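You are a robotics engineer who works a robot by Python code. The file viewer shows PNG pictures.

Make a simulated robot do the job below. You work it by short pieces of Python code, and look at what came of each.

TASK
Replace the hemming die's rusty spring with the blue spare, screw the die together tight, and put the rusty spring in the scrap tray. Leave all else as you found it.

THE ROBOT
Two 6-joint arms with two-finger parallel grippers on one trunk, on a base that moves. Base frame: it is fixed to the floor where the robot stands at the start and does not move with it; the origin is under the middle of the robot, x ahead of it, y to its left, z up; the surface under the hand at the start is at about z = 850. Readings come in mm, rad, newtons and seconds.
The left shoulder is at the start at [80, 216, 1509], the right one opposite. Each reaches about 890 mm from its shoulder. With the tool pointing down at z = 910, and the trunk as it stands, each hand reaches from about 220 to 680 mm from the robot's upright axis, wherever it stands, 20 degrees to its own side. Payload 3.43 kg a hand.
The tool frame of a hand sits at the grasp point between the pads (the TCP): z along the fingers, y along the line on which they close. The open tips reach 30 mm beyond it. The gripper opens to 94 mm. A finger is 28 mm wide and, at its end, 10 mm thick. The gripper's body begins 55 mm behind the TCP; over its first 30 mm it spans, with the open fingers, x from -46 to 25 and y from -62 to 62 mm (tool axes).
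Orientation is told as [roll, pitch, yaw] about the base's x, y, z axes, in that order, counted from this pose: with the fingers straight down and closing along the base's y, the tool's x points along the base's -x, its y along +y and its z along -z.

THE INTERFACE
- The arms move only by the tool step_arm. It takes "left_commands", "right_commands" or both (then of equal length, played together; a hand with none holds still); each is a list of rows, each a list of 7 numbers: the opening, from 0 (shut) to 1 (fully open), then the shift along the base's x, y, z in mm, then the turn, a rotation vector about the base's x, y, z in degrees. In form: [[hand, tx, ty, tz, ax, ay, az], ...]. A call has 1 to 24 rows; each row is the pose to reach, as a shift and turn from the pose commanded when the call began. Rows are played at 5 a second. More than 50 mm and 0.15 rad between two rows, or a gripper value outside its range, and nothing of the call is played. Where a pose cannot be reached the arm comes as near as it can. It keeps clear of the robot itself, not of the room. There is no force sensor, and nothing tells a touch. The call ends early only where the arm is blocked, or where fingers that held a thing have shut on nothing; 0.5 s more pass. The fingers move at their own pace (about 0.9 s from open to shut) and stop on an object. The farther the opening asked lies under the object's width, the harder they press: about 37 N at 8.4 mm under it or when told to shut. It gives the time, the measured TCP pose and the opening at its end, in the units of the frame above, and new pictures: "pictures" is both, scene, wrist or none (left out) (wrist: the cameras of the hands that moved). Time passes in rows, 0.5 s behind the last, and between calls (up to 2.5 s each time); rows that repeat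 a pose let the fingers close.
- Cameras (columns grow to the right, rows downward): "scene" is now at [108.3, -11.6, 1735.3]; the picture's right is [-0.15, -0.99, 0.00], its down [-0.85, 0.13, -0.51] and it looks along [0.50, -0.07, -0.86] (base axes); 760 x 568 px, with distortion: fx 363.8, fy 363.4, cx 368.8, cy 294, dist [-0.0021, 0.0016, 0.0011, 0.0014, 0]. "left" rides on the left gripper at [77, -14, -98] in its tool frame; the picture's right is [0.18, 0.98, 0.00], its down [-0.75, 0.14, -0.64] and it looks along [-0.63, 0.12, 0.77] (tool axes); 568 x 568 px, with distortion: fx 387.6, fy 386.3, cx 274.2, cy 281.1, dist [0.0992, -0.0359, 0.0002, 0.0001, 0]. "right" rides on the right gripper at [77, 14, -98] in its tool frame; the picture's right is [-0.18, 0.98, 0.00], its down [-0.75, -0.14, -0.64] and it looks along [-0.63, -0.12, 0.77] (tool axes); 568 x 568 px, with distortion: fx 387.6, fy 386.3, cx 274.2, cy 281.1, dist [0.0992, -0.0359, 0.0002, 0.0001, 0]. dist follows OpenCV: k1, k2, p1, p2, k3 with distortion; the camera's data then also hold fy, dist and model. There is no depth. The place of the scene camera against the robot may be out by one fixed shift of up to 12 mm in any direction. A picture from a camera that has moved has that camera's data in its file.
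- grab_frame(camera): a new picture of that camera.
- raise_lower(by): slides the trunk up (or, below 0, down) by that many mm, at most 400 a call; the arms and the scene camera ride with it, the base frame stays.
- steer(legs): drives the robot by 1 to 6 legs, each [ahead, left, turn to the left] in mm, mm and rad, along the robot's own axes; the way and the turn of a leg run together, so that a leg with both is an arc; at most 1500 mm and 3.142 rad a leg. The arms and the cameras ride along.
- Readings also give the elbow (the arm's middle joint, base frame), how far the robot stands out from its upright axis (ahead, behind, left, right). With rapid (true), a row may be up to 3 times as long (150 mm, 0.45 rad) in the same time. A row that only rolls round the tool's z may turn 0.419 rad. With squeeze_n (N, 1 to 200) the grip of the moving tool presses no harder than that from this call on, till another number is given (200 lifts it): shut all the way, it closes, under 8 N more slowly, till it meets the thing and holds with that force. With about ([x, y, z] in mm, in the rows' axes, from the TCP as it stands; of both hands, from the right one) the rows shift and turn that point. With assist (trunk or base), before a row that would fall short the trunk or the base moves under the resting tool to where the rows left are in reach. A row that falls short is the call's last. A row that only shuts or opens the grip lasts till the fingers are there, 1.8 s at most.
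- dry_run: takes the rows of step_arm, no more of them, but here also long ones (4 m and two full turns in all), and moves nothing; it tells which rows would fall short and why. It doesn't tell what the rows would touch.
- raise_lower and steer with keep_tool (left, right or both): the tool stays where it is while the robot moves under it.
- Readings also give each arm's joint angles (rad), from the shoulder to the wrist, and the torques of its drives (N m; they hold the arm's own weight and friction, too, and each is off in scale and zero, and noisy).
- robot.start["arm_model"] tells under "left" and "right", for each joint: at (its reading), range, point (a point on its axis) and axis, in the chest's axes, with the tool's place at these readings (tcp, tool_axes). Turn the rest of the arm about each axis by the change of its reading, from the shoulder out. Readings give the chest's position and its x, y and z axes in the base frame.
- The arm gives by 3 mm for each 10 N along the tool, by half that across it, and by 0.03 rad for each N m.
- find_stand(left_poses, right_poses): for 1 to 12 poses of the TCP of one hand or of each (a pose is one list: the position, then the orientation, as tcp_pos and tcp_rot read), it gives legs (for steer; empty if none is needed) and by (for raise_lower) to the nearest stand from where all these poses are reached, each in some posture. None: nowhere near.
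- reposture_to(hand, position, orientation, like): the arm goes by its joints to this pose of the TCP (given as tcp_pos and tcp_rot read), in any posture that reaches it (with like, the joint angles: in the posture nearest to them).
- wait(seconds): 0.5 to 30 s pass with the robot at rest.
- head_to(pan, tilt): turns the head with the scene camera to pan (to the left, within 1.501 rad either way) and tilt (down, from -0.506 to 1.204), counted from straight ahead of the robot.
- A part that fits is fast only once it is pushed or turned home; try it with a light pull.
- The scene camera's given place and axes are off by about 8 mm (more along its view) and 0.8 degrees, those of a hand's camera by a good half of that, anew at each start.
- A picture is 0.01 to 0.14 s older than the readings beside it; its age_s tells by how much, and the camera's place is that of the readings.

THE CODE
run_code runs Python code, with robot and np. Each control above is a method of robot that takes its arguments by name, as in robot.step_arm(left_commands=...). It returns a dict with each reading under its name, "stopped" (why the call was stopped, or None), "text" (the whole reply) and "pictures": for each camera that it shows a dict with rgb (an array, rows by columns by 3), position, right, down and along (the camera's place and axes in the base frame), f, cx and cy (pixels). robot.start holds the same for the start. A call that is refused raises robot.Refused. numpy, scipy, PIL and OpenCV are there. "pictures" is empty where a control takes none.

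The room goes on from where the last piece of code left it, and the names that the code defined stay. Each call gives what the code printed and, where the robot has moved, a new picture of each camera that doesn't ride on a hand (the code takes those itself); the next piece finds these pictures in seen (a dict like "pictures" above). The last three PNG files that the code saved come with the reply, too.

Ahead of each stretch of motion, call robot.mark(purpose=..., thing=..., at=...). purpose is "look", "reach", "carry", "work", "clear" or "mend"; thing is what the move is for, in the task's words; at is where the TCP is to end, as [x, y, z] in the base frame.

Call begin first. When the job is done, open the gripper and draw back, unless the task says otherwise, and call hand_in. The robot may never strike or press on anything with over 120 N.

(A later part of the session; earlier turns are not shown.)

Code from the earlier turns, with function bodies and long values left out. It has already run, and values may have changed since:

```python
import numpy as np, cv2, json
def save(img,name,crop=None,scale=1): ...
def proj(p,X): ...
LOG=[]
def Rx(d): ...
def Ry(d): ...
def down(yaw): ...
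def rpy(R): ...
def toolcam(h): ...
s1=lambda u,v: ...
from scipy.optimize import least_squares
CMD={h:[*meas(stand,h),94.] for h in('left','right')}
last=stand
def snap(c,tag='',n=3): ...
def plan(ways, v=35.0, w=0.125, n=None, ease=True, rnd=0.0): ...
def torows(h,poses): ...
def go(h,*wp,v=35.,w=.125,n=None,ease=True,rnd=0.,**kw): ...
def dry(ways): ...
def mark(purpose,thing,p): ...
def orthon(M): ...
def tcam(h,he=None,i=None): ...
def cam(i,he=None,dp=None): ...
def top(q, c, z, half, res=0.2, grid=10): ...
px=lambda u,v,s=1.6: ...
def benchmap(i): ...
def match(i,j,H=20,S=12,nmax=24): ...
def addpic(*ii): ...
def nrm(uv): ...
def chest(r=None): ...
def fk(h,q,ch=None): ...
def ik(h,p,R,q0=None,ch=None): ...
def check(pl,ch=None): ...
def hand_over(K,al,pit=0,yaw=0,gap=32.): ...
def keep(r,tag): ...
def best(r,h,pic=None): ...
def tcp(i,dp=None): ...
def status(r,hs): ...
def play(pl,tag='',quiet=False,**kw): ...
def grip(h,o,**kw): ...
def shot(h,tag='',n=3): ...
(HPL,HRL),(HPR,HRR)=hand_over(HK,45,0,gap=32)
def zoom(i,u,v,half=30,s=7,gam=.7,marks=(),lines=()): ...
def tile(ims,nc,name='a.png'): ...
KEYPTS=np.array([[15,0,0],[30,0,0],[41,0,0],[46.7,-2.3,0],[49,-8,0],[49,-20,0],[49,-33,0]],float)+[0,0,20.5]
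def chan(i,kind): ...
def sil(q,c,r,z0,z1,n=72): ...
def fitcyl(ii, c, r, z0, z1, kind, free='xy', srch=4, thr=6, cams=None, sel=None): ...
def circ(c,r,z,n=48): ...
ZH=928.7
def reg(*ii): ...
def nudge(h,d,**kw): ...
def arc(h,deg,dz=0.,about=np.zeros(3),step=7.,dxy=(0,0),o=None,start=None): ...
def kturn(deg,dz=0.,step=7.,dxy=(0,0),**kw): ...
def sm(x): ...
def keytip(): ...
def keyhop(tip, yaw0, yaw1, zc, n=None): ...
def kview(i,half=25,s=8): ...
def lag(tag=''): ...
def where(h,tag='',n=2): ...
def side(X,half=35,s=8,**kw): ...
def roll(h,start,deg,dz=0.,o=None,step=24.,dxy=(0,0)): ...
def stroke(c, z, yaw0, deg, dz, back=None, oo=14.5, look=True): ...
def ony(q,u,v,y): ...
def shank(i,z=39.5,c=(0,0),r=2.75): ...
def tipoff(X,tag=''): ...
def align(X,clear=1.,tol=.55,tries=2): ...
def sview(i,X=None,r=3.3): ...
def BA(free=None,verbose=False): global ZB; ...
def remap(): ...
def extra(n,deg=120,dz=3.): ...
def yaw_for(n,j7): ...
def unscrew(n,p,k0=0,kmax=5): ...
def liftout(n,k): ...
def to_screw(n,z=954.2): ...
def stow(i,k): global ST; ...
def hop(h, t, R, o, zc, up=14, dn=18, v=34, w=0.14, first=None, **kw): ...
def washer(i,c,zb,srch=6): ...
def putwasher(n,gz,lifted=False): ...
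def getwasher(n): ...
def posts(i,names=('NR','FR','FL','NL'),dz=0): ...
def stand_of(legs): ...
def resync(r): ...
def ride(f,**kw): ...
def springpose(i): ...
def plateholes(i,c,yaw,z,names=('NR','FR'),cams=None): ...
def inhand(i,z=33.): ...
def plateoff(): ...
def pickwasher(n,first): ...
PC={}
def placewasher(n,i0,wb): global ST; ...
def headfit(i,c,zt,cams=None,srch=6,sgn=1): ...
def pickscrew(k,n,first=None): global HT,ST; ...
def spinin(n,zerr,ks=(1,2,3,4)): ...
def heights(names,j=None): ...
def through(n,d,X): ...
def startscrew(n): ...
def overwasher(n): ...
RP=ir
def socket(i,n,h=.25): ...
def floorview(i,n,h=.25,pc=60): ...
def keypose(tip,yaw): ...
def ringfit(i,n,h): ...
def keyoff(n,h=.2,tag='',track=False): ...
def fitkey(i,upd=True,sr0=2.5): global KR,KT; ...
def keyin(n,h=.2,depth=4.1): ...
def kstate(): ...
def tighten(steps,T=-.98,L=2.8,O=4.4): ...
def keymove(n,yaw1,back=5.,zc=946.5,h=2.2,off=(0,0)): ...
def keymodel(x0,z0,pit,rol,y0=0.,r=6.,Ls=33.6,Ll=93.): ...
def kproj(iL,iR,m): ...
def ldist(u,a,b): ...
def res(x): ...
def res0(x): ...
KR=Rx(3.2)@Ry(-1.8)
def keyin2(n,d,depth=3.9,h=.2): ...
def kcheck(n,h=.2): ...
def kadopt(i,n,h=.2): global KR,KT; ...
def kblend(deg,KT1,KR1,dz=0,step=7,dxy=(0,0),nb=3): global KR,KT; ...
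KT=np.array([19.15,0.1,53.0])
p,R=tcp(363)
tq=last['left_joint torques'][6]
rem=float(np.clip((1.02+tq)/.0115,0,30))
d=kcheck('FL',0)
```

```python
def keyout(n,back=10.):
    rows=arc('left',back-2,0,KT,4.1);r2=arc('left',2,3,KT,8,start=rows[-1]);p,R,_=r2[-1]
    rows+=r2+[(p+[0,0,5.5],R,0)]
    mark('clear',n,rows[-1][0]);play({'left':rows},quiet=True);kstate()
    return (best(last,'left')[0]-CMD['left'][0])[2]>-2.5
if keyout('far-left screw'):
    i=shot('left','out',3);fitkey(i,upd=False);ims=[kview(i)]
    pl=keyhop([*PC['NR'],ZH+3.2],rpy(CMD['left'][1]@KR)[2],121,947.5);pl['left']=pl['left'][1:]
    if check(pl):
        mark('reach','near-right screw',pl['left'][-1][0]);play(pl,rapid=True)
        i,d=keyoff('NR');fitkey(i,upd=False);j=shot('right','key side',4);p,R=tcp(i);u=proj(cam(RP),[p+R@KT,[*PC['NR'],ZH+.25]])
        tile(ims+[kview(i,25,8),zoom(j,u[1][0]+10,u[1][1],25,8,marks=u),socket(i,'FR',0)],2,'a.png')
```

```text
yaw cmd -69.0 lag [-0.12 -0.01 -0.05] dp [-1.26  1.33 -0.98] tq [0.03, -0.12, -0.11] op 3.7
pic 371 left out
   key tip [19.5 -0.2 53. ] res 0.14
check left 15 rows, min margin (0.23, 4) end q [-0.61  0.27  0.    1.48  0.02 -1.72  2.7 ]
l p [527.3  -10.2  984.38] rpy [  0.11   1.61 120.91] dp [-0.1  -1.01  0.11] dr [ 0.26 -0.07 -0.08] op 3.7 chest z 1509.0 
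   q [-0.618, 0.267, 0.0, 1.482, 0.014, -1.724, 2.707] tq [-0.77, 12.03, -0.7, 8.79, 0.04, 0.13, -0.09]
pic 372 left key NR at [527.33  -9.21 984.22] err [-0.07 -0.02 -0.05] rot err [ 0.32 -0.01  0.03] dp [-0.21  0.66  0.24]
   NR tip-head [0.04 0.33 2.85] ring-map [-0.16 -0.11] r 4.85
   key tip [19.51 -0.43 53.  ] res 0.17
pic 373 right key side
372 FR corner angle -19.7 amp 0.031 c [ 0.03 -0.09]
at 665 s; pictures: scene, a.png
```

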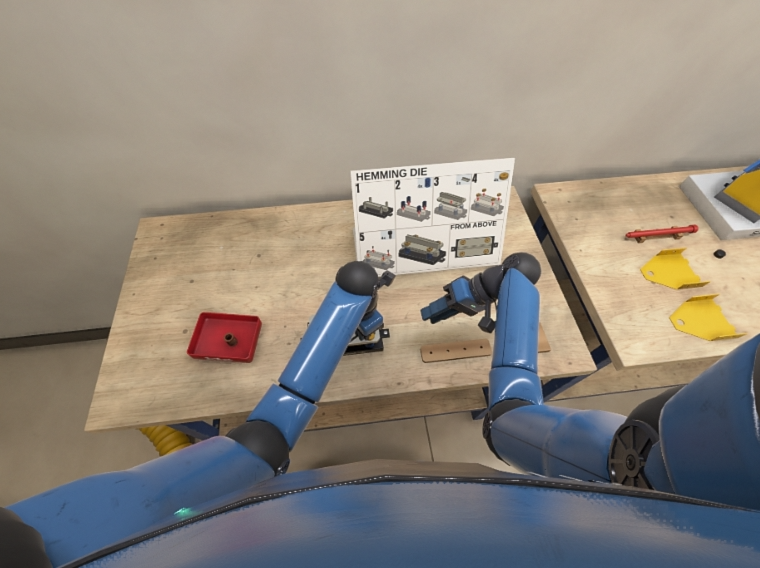

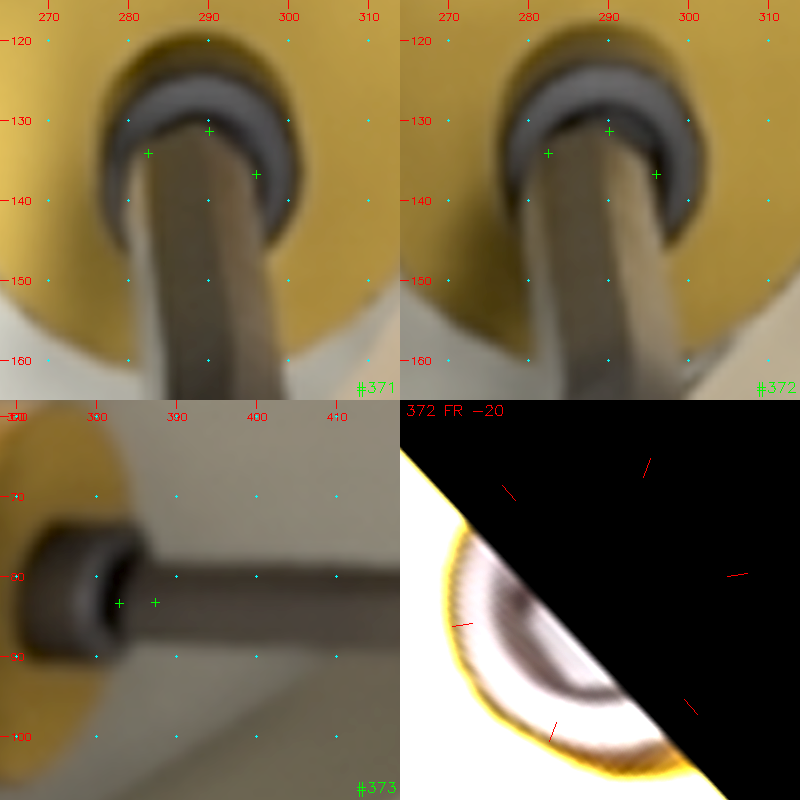

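```python
KT=np.array([19.5,-.4,53.0])
d=keyin2('NR',[.3,.3,2.85],depth=3.6)
print(keytip()-np.r_[PC['NR'],ZH])
```

```text
yaw cmd 121.0 lag [ 0.15 -0.1  -0.08] dp [-0.89 -0.79  1.26] tq [0.01, 0.27, -0.05] op 3.7
pic 374 left key NR at [526.58  -9.62 978.81] err [-0.6  -0.22  0.99] rot err [ 0.21 -0.09  0.04] dp [-0.16  0.08 -0.33]
   NR tip-head [-0.05 -0.25 -2.51] ring-map [-0.11 -0.05] r 4.87
pic 375 right key side
[ 0.4  -0.25 -3.24]
at 666 s; pictures: scene, a.png
```

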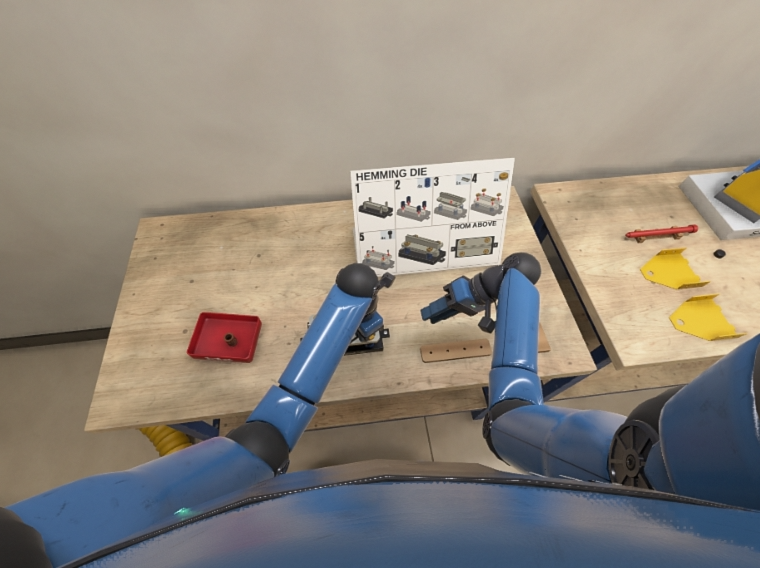

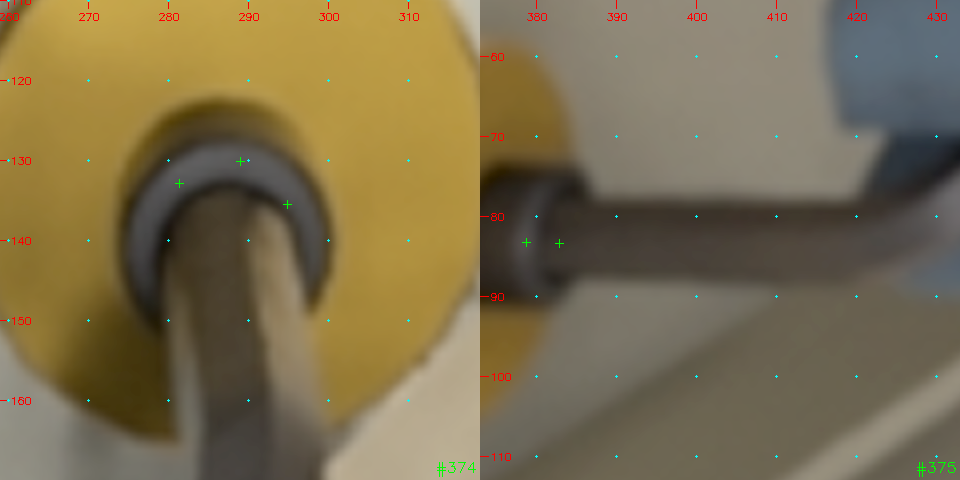

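```python
mark('work','near-right screw',arc('left',-190,0,KT)[-1][0])
kturn(-160,dz=-.5,step=8.3,dxy=(-.5,-.4),quiet=True);kstate()
tq=last['left_joint torques'][6];rem=float(np.clip((1.02+tq)/.0115,0,55));print('rem',rem)
if rem>4 and last['left_opening']<4.3: tighten([rem])
d=kcheck('NR',0)
```

```text
yaw cmd -39.0 lag [0.21 0.09 1.17] dp [-0.03  1.7   0.92] tq [0.9, -0.12, -0.64] op 3.8
rem 33.04347826086956
yaw cmd -72.0 lag [0.08 0.23 1.54] dp [0.77 1.86 1.4 ] tq [0.93, 0.3, -0.98] op 4.2
turned 33.04347826086956
pic 376 left key NR at [545.41 -46.91 977.99] err [1.08 1.04 0.76] rot err [0.11 0.23 1.65] dp [ 0.08 -0.58 -0.62]
   NR tip-head [ 0.15  0.19 -3.01] ring-map [0.09 0.19] r 4.87
pic 377 right key side
at 671 s; pictures: scene, a.png
```

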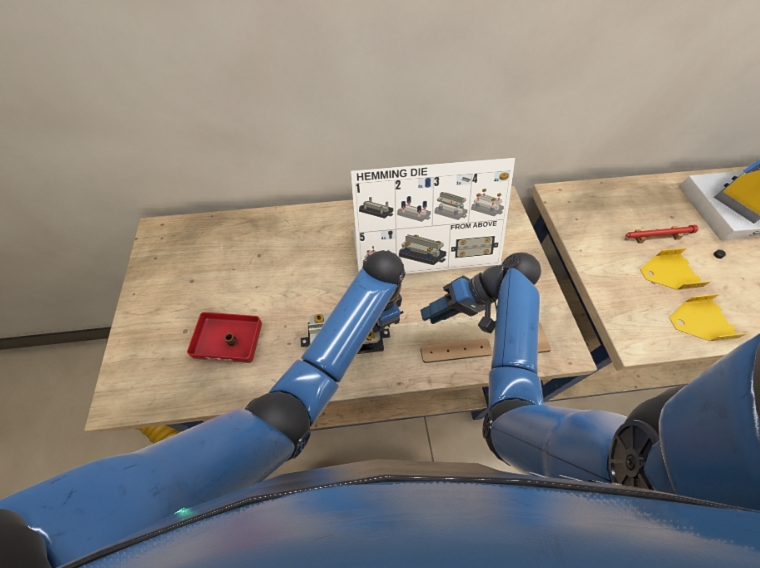

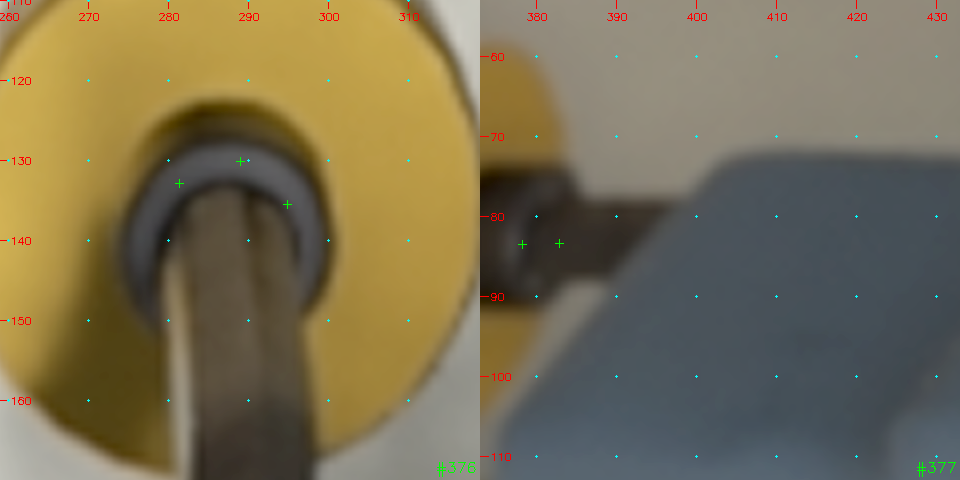

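```python
for k in range(0,22):
    try: print(k,LOG[k].get('tag'),LOG[k].get('cam'),tcp(k)[0],rpy(tcp(k)[1]))
    except Exception as e: print(k,LOG[k].get('tag'),e)
print(LOG[9].keys())
tile([LOG[k]['rgb'] for k in(6,7,8,9) if LOG[k]['rgb'].shape[1]==568],2,'a.png')
tile([LOG[k]['rgb'] for k in(13,14,15,16) if LOG[k]['rgb'].shape[1]==568],2,'b.png')
```

```text
0 start 'scene_tcp_pos'
1 start left [ 499.83  259.36 1102.61] [ 0.01  0.02 22.66]
2 start right [617.94 -99.57 998.7 ] [-0.01 -0.02 22.58]
3 stand 'scene_tcp_pos'
4 stand left [ 637.17   85.89 1103.65] [-0.04 -0.06  0.73]
5 stand right [ 613.39 -291.68  999.29] [-0.06 -0.13  0.65]
6 to key 1 right [ 549.6  -345.42  988.89] [ 0.04 -0.15 44.96]
7 to key 2 right [ 497.65 -415.18  958.8 ] [ 0.11  0.04 90.24]
8 at key right [ 490.67 -422.58  884.78] [ 0.26 -0.1  89.81]
9 key gripped right [ 490.49 -422.    884.  ] [ 0.24 -0.08 89.34]
10 key lifted right [ 504.55 -408.05  934.62] [ 0.14  0.17 81.91]
11 pre handover left [ 561.3   -21.8  1037.17] [-44.97   0.12   0.24]
12 pre handover right [ 590.66  -74.96 1014.4 ] [45.    0.08 -0.01]
13 at handover left [ 559.52  -50.61 1010.99] [-45.02   0.09   0.22]
14 at handover right [ 590.45  -74.86 1015.07] [45.    0.04  0.1 ]
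15 both hold left [ 559.86  -50.72 1011.74] [-44.97   0.07   0.02]
16 both hold right [ 590.26  -74.64 1014.94] [44.92  0.17  0.14]
17 left holds left [ 560.02  -50.46 1011.59] [-44.92   0.2    0.2 ]
18 left holds right [ 591.1   -88.91 1029.4 ] [45.01  0.1   0.07]
19 over NR left [548.73 -45.28 980.97] [ -0.09  -0.04 -59.84]
20 over NR right [ 545.14 -185.62  990.28] [45.    0.06  0.04]
21 key NR left [549.13 -44.52 981.25] [ -0.05  -0.08 -59.86]
dict_keys(['position', 'right', 'down', 'along', 'f', 'cx', 'cy', 'fy', 'dist', 'model', 'age_s', 'rgb', 'cam', 'tag', 'stopped', 'time_s', 'left_tcp_pos', 'left_tcp_rot', 'left_opening', 'left_joint angles', 'left_joint torques', 'left_elbow', 'right_tcp_pos', 'right_tcp_rot', 'right_opening', 'right_joint angles', 'right_joint torques', 'right_elbow', "right joints allow a turn about the tool's z of", 'trunk travel left (down, up)', 'robot x, y, heading', 'stands out', 'chest position', 'chest axes', 'head pan, tilt', 'cmd'])
at 671 s; pictures: a.png, b.png
```

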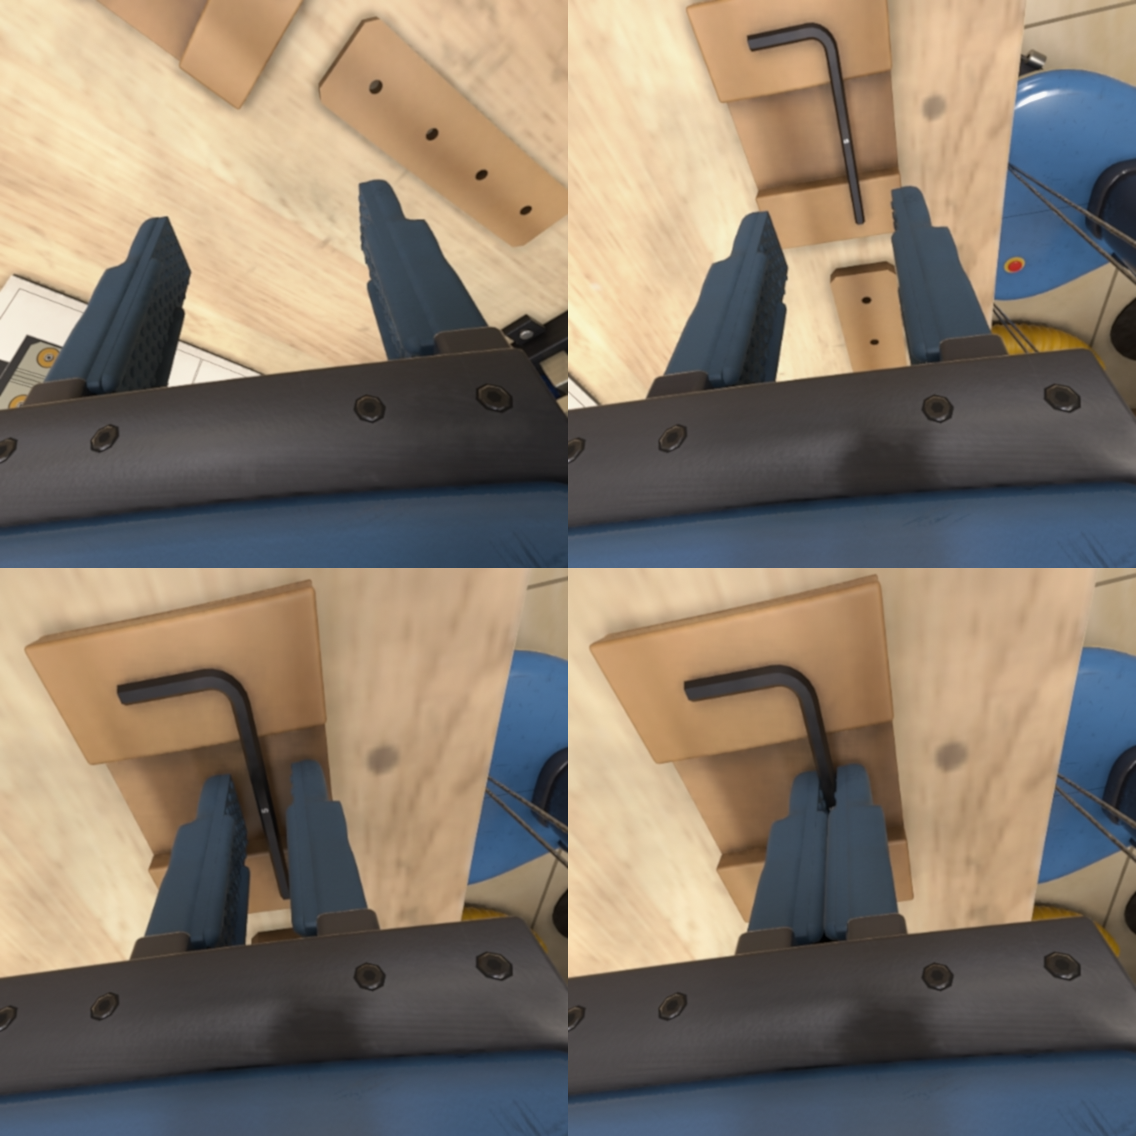

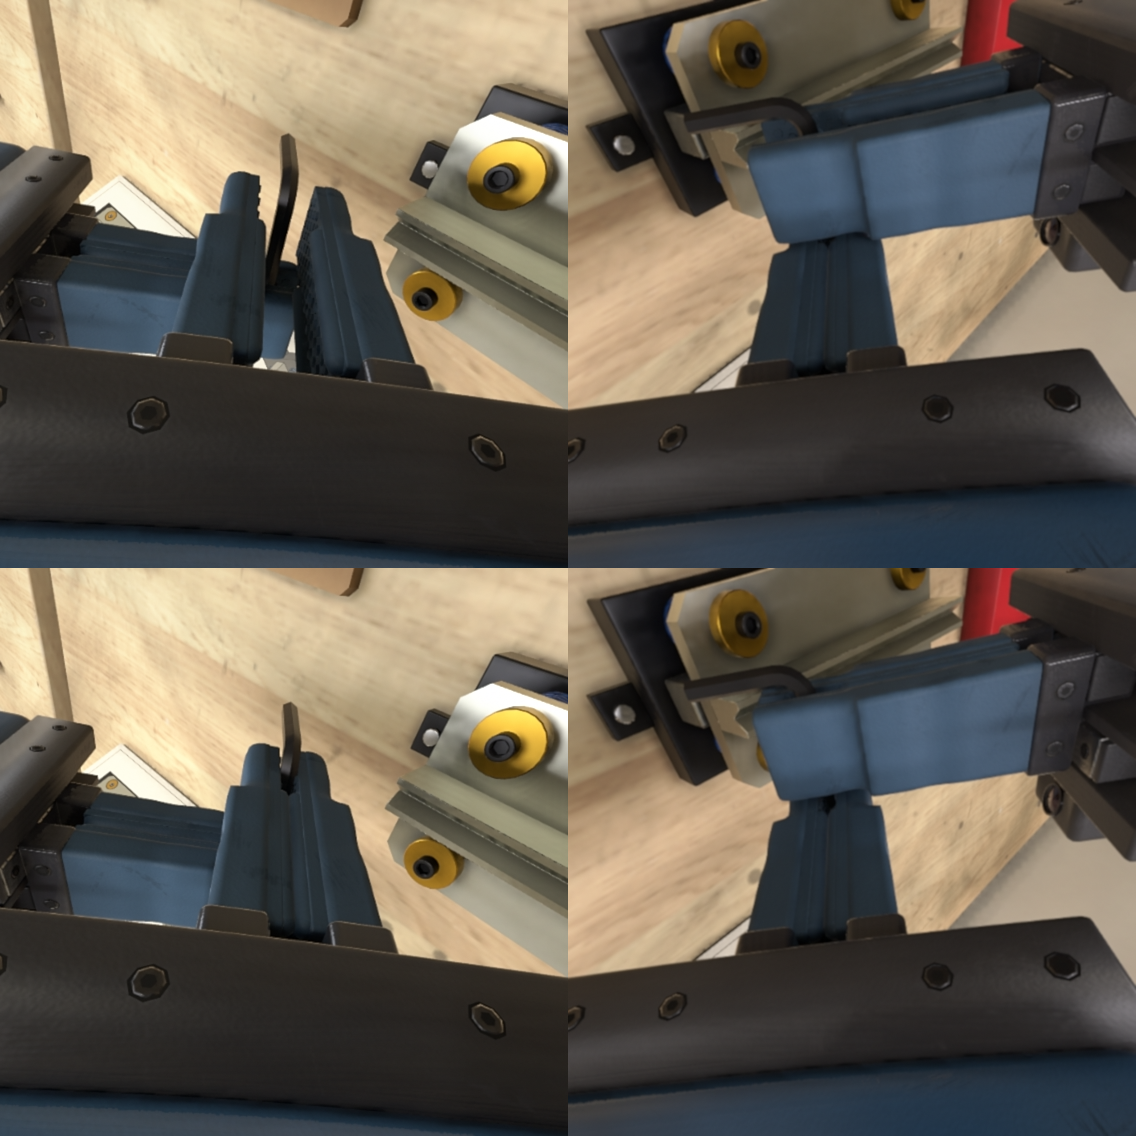

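```python
def boxd(P,lo,hi): return np.linalg.norm(np.maximum(0,np.maximum(lo-P,P-hi)),axis=-1)
def dense(m,n=8): return np.concatenate([np.linspace(a,b,n) for a,b in zip(m[:-1],m[1:])])
def fingerpts(o):
    return np.array([[x,s*(o/2+y),z] for s in(-1,1) for x in np.linspace(-14,14,5) for y in(0,7,14) for z in np.linspace(-55,30.5,18)])
def handclear(pl,km):
    out=[]
    for (pa,Ra,oa),(pb,Rb,ob) in zip(pl['left'],pl['right']):
        ds=[]
        for P in(dense(km),fingerpts(max(oa,4))):
            Q=(pa+P@Ra.T-pb)@Rb;Q[:,1]=abs(Q[:,1])
            ds.append(min(boxd(Q,np.array([-14,ob/2,-55]),np.array([14,ob/2+14,30.5])).min(),boxd(Q,np.array([-46,0,-120]),np.array([40,62,-55])).min()))
        out.append(ds)
    return np.round(out,1).T
if keyout('near-right screw'):
    i=shot('left','out',3);fitkey(i,upd=False)
    km=keymodel(20.5,19.4,-1.8,.7)
    K=np.array([560,-60,1000.]);RL=HRL@Ry(-1.8).T;PL=K-RL@[0,0,18.8];PR=K+[32,0,0]-HRR[:,2]*20.5
    p0,R0_,_=CMD['left']
    pl=plan({'left':[(p0+[0,0,14],R0_,0),(PL,RL,0)],'right':[(CMD['right'][0]+[3,2,4],None,None),(PR-HRR[:,2]*34,HRR,22)]},v=35,w=.13,rnd=.4)
    cl=handclear(pl,km);print(cl)
    if check(pl) and cl.min()>6:
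        mark('carry','hex key',PL);play(pl)
        iL,_=where('left','pre handback');iR,_=where('right','pre handback')
        tile([LOG[iL]['rgb'],LOG[iR]['rgb']],2,'a.png')
```

```text
yaw cmd -62.0 lag [-0.01  0.1  -0.29] dp [-0.07 -1.99  1.09] tq [-0.12, -0.25, -0.04] op 3.9
pic 378 left out
   key tip [19.66  0.25 53.  ] res 0.17
[[39.9 36.5 34.7 33.6 32.  30.3 28.8 27.4 26.1 25.2 25.7 26.4]
 [76.2 67.2 58.2 49.4 41.1 33.5 26.7 20.6 15.7 11.9  9.3  8.6]]
check left 12 rows, min margin (0.26, 4) end q [-0.37  0.24  0.    1.42  0.75 -1.42  0.31]
check right 12 rows, min margin (0.14, 4) end q [ 0.16  0.22  0.    1.53  0.8  -1.79  0.03]
l p [ 559.96  -47.24 1013.38] rpy [-45.27   1.48  -1.19] dp [-0.63 -0.53  0.09] dr [-0.25  0.21  0.09] op 3.9 chest z 1508.0 
   q [-0.368, 0.239, 0.0, 1.422, 0.757, -1.426, 0.312] tq [-1.87, 11.49, -0.9, 8.56, 0.89, 0.25, 0.02]
r p [ 592.26  -99.62 1039.06] rpy [45.05 -0.29 -0.16] dp [ 0.26 -1.08  0.52] dr [ 0.05 -0.29 -0.16] op 22.5 chest z 1508.0 
   q [0.164, 0.218, 0.0, 1.534, 0.803, -1.792, 0.03] tq [-0.49, 13.09, 0.21, 6.56, 0.81, 0.15, -0.01]
pic 379 left pre handback at [ 560.21  -45.69 1012.51] err [-0.39  1.02 -0.78] rot err [-0.05  0.1  -0.3 ] dp [ 0.09  1.34 -0.79]
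pic 380 right pre handback at [ 592.27  -99.57 1038.87] err [ 0.27 -1.03  0.33] rot err [ 0.1  -0.28 -0.21] dp [ 0.1  -0.18 -0.03]
at 675 s; pictures: scene, a.png
```

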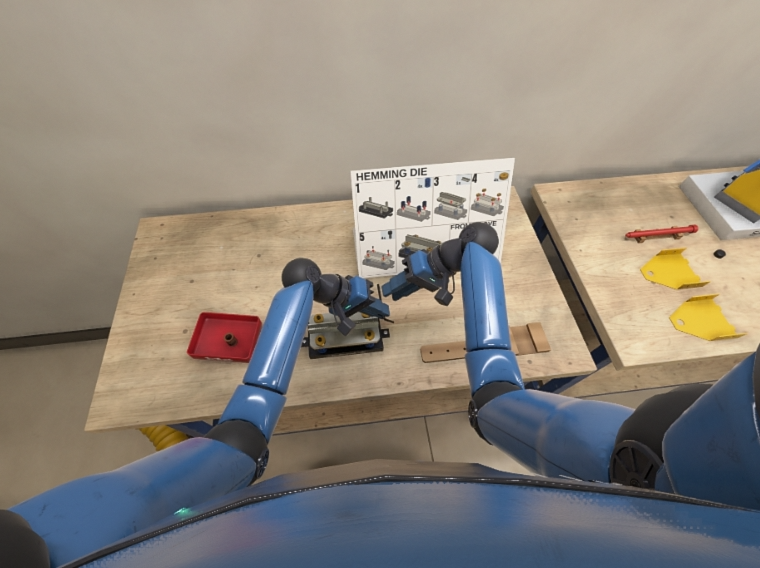

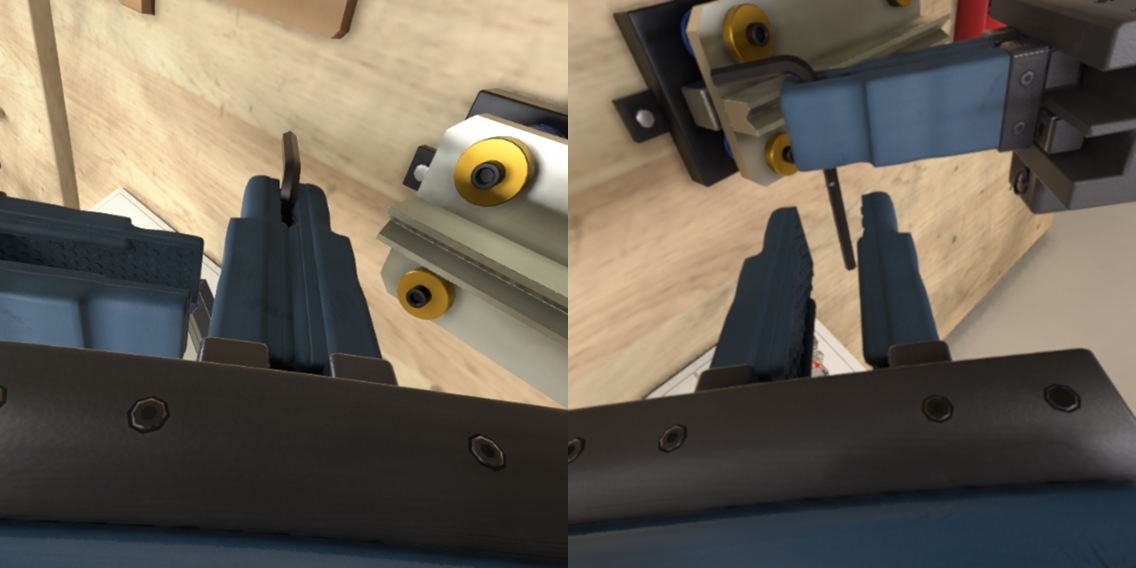

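```python
p,R=tcp(379);pr,Rr=tcp(380)
W_=p+km@R.T;print(((W_-pr)@Rr).round(1))
u=proj(cam(380),dense(W_,3))
ims=[zoom(380,270,215,60,4,marks=u),zoom(380,200,80,60,4,marks=u)]
# key line in the right tool frame, from two picked centre points, at the depth of the model
for uv in([262.3,172],[282.5,267]):
    q=tcam('right');so=least_squares(lambda x:proj(q,[x[0],x[1],56.])[0]-uv,[0,0]);print(so.x)
tile(ims,2,'a.png')
tile(heights(['NR','FR'],379)+heights(['NR','FR'],13),2,'b.png')
```

```text
[[ 53.8 -32.8  55.9]
 [ 53.7 -19.2  56.1]
 [ 53.6  -5.2  56.4]
 [ 53.4  -3.7  56.4]
 [ 52.8  -2.2  56.4]
 [ 51.8  -1.   56.4]
 [ 50.6  -0.1  56.4]
 [ 49.1   0.5  56.5]
 [ 47.6   0.7  56.5]
 [  3.6   0.5  56.6]
 [-39.4   0.2  56.8]]
[12.94 -0.  ]
[-37.91  -0.23]
NR head up -0.86 dx 0.1 washer up 1.79 dx -0.41
FR head up -0.84 dx 0.58 washer up -1.72 dx 1.71
NR head up 2.11 dx -1.32 washer up 2.22 dx -1.4
FR head up 2.1 dx -1.85 washer up 2.4 dx -2.41
at 675 s; pictures: a.png, b.png
```

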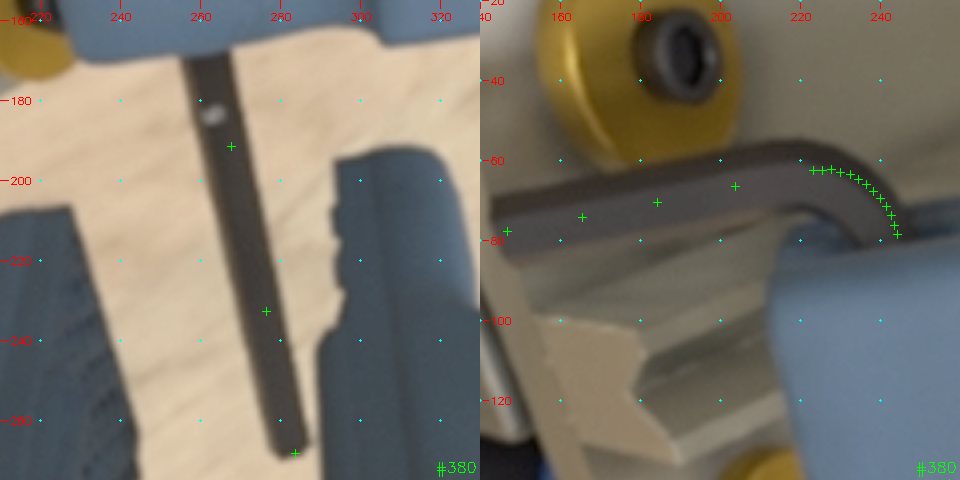

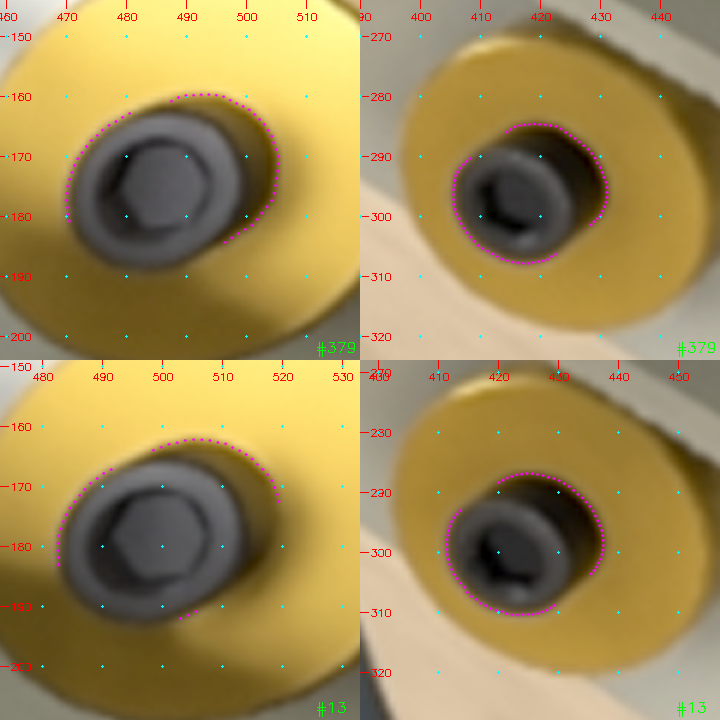

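```python
t=CMD['right'][0]+HRR[:,2]*35.5+[-.3,0,0]
mark('reach','hex key',t)
pl=plan({'right':[(t,HRR,15)]},n=4)
play(pl,quiet=True);print(best(last,'right')[0]-t)
grip('right',0)
iL,_=where('left','both hold');iR,_=where('right','both hold')
print(last['left_opening'],last['right_opening'])
tile([LOG[iL]['rgb'],LOG[iR]['rgb']],2,'a.png')
```

```text
[-0.93  0.4  -1.37]
r p [ 591.31  -73.41 1012.14] rpy [45.12 -0.18 -0.03] dp [-0.39  0.02 -1.29] dr [ 0.12 -0.18 -0.03] op 4.6 chest z 1508.0 
   q [0.106, 0.204, 0.0, 1.47, 0.792, -1.698, 0.012] tq [-0.62, 12.94, 0.29, 6.91, 0.71, 0.21, 0.08]
pic 381 left both hold at [ 559.95  -46.07 1012.69] err [-0.64  0.64 -0.6 ] rot err [-0.17  0.29 -0.07] dp [0.03 0.9  0.12]
pic 382 right both hold at [ 590.76  -73.88 1012.56] err [-0.94 -0.44 -0.88] rot err [ 0.16 -0.21 -0.12] dp [-0.4  -0.53 -0.05]
3.8 4.6
at 677 s; pictures: scene, a.png
```

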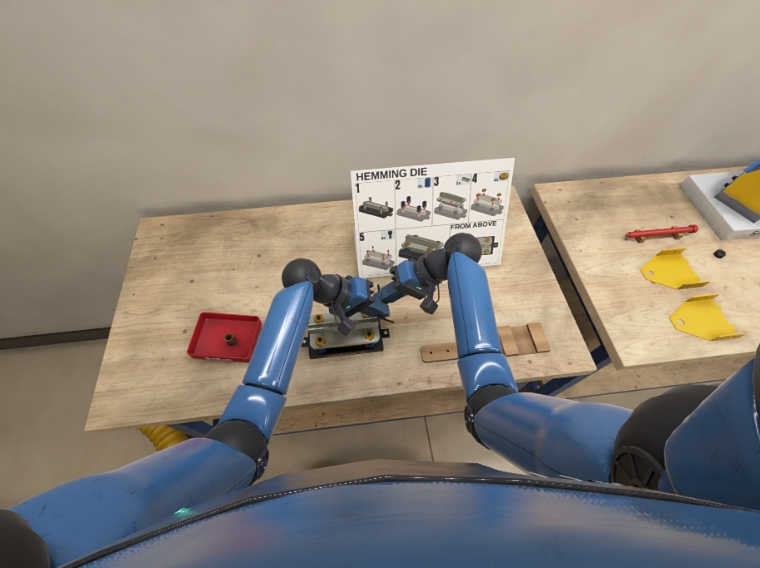

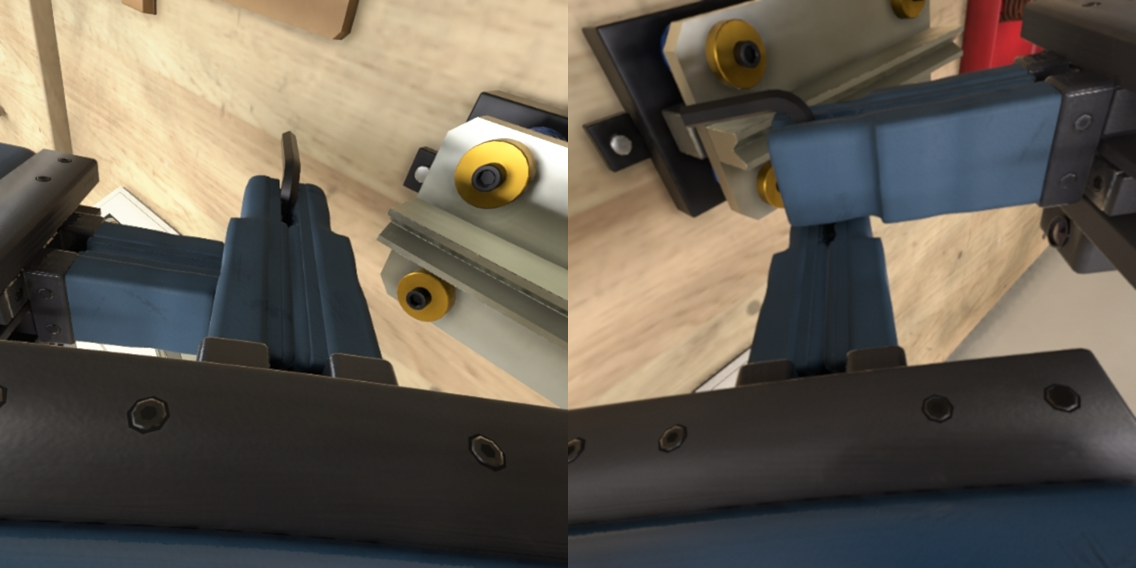

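```python
print([LOG[k]['right_opening'] for k in(9,10,12,14,16)])
pL,RLc,_=CMD['left'];ENDL=np.array([520,230,1050.])
place=np.array([490.8,-418.5,885.]);HOV=np.array([496,-413,915.])
pl1=plan({'left':[(pL-RLc[:,2]*28,None,26)]},n=2,ease=False)
sv=list(CMD['left']);CMD['left']=list(pl1['left'][-1])
pl2=plan({'left':[(ENDL*.6+.4*CMD['left'][0]+[0,0,6],HRL,45),(ENDL,HRL,60)],'right':[([565,-255,980],Rx(20)@down(42),0),(HOV,down(86),0)]},v=42,w=.135,rnd=1.0)
CMD['left']=sv
pl={'left':pl1['left']+pl2['left'],'right':[tuple(CMD['right'])]*2+pl2['right']}
if check(pl):
    mark('clear','hex key',ENDL);grip('left',20)
    mark('carry','hex key',HOV);play(pl)
    iR,_=where('right','over rest',3)
    u=proj(tcam('right'),KEYPTS)
    tile([LOG[iR]['rgb'],LOG[10]['rgb']],2,'a.png');tile([zoom(iR,190,140,80,3,marks=u),zoom(10,190,140,80,3,marks=u)],2,'b.png')
```

```text
[4.6, 4.5, 4.5, 4.5, 4.5]
check left 16 rows, min margin (0.02, 4) end q [ 0.31  0.1   0.    1.73  0.82 -1.98 -0.05]
check right 16 rows, min margin (0.15, 4) end q [ 0.63  0.14  0.    1.44 -0.   -1.58 -2.1 ]
l p [ 560.61  -47.39 1012.81] rpy [-45.21   1.52  -1.38] dp [ 0.02 -0.67 -0.48] dr [-0.19  0.25 -0.1 ] op 19.9 chest z 1508.0 
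   q [-0.368, 0.239, 0.0, 1.421, 0.757, -1.428, 0.311] tq [-1.16, 11.83, -1.08, 8.76, 0.83, 0.2, -0.03]
l p [ 518.4   229.96 1048.65] rpy [-45.34  -0.08  -0.09] dp [-1.6  -0.04 -1.35] dr [-0.34 -0.08 -0.09] op 59.9 chest z 1508.0 
   q [0.316, 0.094, 0.0, 1.723, 0.822, -1.983, -0.059] tq [-1.6, 9.53, -0.88, 7.74, 0.73, -0.11, -0.06]
r p [ 497.42 -413.92  915.1 ] rpy [-0.06  0.29 86.14] dp [ 1.42 -0.92  0.1 ] dr [-0.29 -0.04  0.14] op 4.6 chest z 1508.0 
   q [0.623, 0.141, 0.0, 1.438, -0.003, -1.574, -2.103] tq [-0.68, 11.13, 0.13, 7.36, -0.03, 0.05, 0.04]
pic 383 right over rest at [ 496.14 -413.05  915.02] err [ 0.14 -0.05  0.02] rot err [-0.19 -0.04  0.15] dp [-0.78  0.98 -0.08]
at 682 s; pictures: scene, a.png, b.png
```

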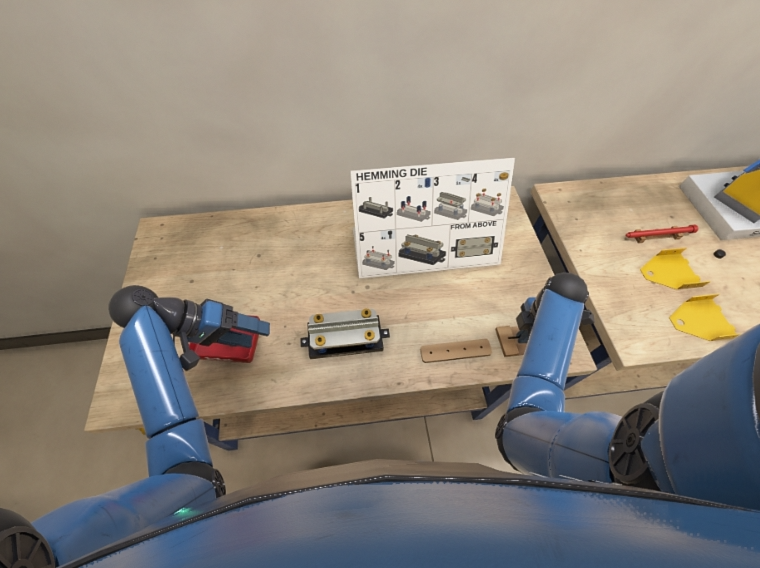

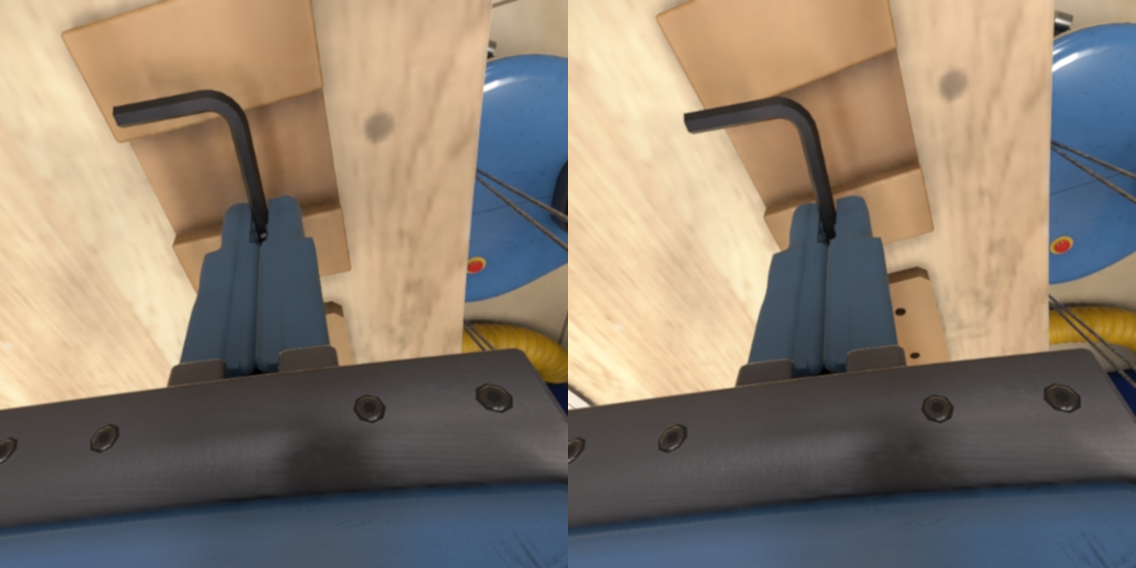

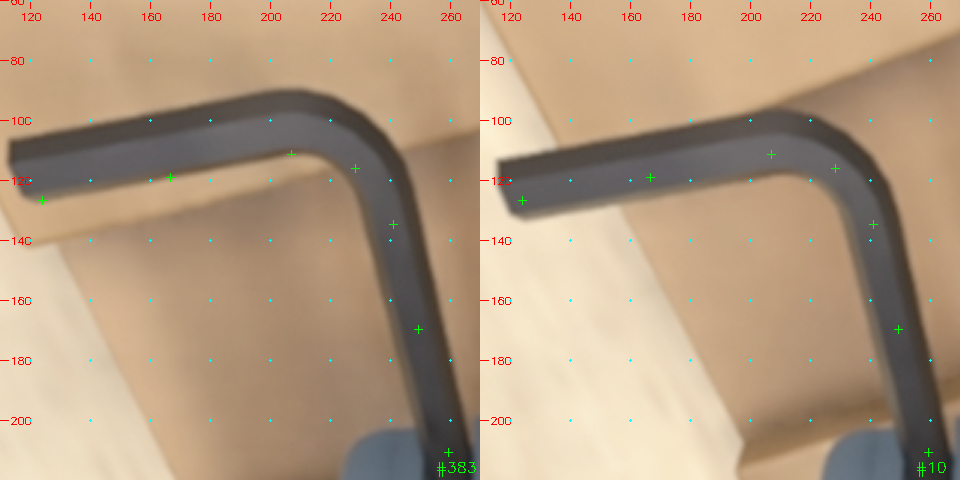

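```python
place=np.array([490.8,-419.9,884.7]);mark('carry','hex key',place)
play({'right':[(place+[2.2,2.8,20],down(88),0),(place+[0,0,9],down(89.4),0),(place+[0,0,3],down(89.4),0),(place,down(89.4),0)]})
iR,p=where('right','key on rest',3)
tile([LOG[iR]['rgb'],LOG[9]['rgb']],2,'a.png')
```

```text
r p [ 492.99 -420.01  884.89] rpy [ 0.06  0.   89.37] dp [ 2.19 -0.11  0.19] dr [-0.    0.06 -0.03] op 4.6 chest z 1508.1 
   q [0.646, 0.159, 0.0, 1.319, 0.0, -1.478, -2.183] tq [0.11, 10.55, 0.63, 6.12, -0.24, 0.4, -0.01]
pic 384 right key on rest at [ 491.94 -420.33  886.75] err [ 1.14 -0.43  2.05] rot err [ 0.01  0.06 -0.02] dp [-0.01 -0.28  1.97]
at 683 s; pictures: scene, a.png
```

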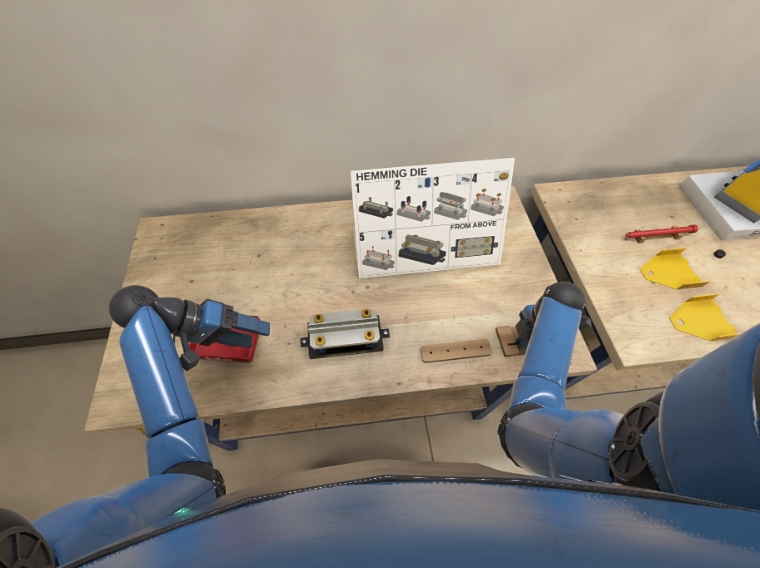

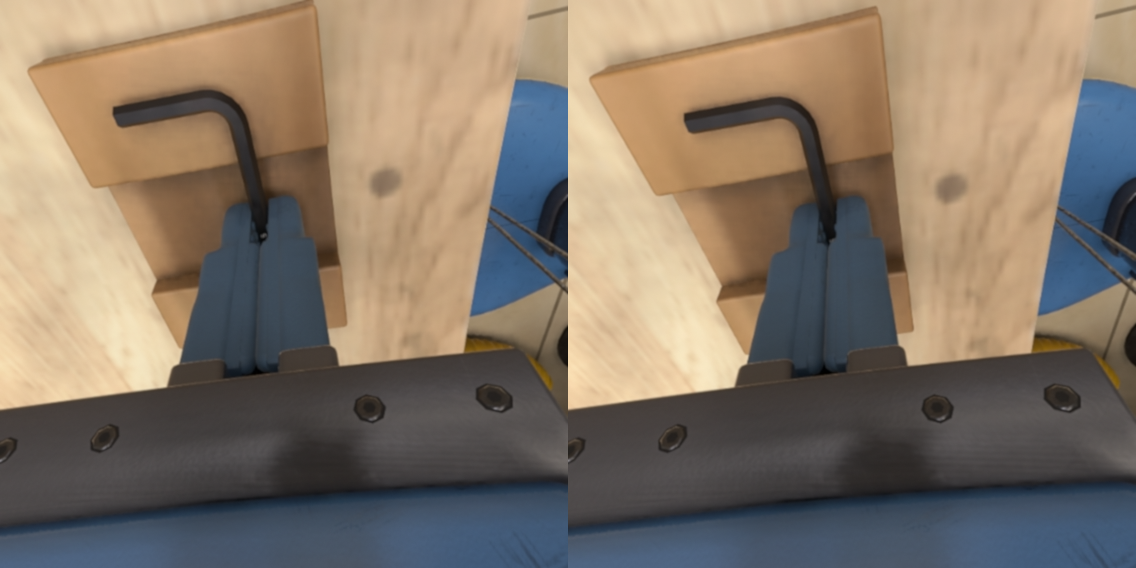

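```python
ENDR=np.array([500,-415,1000.]);mark('clear','hex key',ENDR)
grip('right',22)
pl=plan({'right':[(place+[0,0,30],None,26),(ENDR,down(86),60)]},v=38,rnd=.3)
if check(pl): play(pl)
iR=shot('right','final',3);iL=shot('left','final',6);reg(iL)
tile([LOG[iL]['rgb'],LOG[iR]['rgb']],2,'a.png')
tile(heights(['NL','FL','NR','FR'],iL),2,'b.png')
r=[robot.grab_frame(camera='scene')['pictures']['scene']['rgb'] for _ in range(6)]
im=np.mean(r,0).astype('u1')[270:390,170:570];save(cv2.resize(im,None,fx=3.5,fy=3.5,interpolation=cv2.INTER_CUBIC),'c.png')
```

```text
r p [ 492.65 -420.56  883.89] rpy [ 0.11 -0.1  89.37] dp [ 1.85 -0.66 -0.81] dr [ 0.1   0.11 -0.03] op 21.6 chest z 1507.9 
   q [0.646, 0.159, 0.0, 1.314, 0.0, -1.475, -2.183] tq [-1.31, 10.72, 0.44, 6.38, -0.11, 0.15, -0.01]
check right 5 rows, min margin (0.17, 4) end q [ 0.62  0.16  0.    1.69 -0.   -1.84 -2.1 ]
r p [ 500.38 -416.58 1001.91] rpy [-0.01 -0.12 86.02] dp [ 0.38 -1.58  1.91] dr [ 0.11 -0.01  0.02] op 60.3 chest z 1508.0 
   q [0.63, 0.162, 0.0, 1.682, 0.002, -1.845, -2.107] tq [-0.02, 12.04, 0.62, 6.67, 0.08, 0.03, 0.0]
pic 385 right final
pic 386 left final
NL head up 0.01 dx 0.42 washer up 0.74 dx 0.12
FL head up 0.15 dx 0.38 washer up -0.37 dx 0.01
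NR head up 0.11 dx 0.16 washer up 0.48 dx 0.33
FR head up -0.06 dx 0.43 washer up -0.2 dx 0.63
at 685 s; pictures: scene, a.png, b.png, c.png
```

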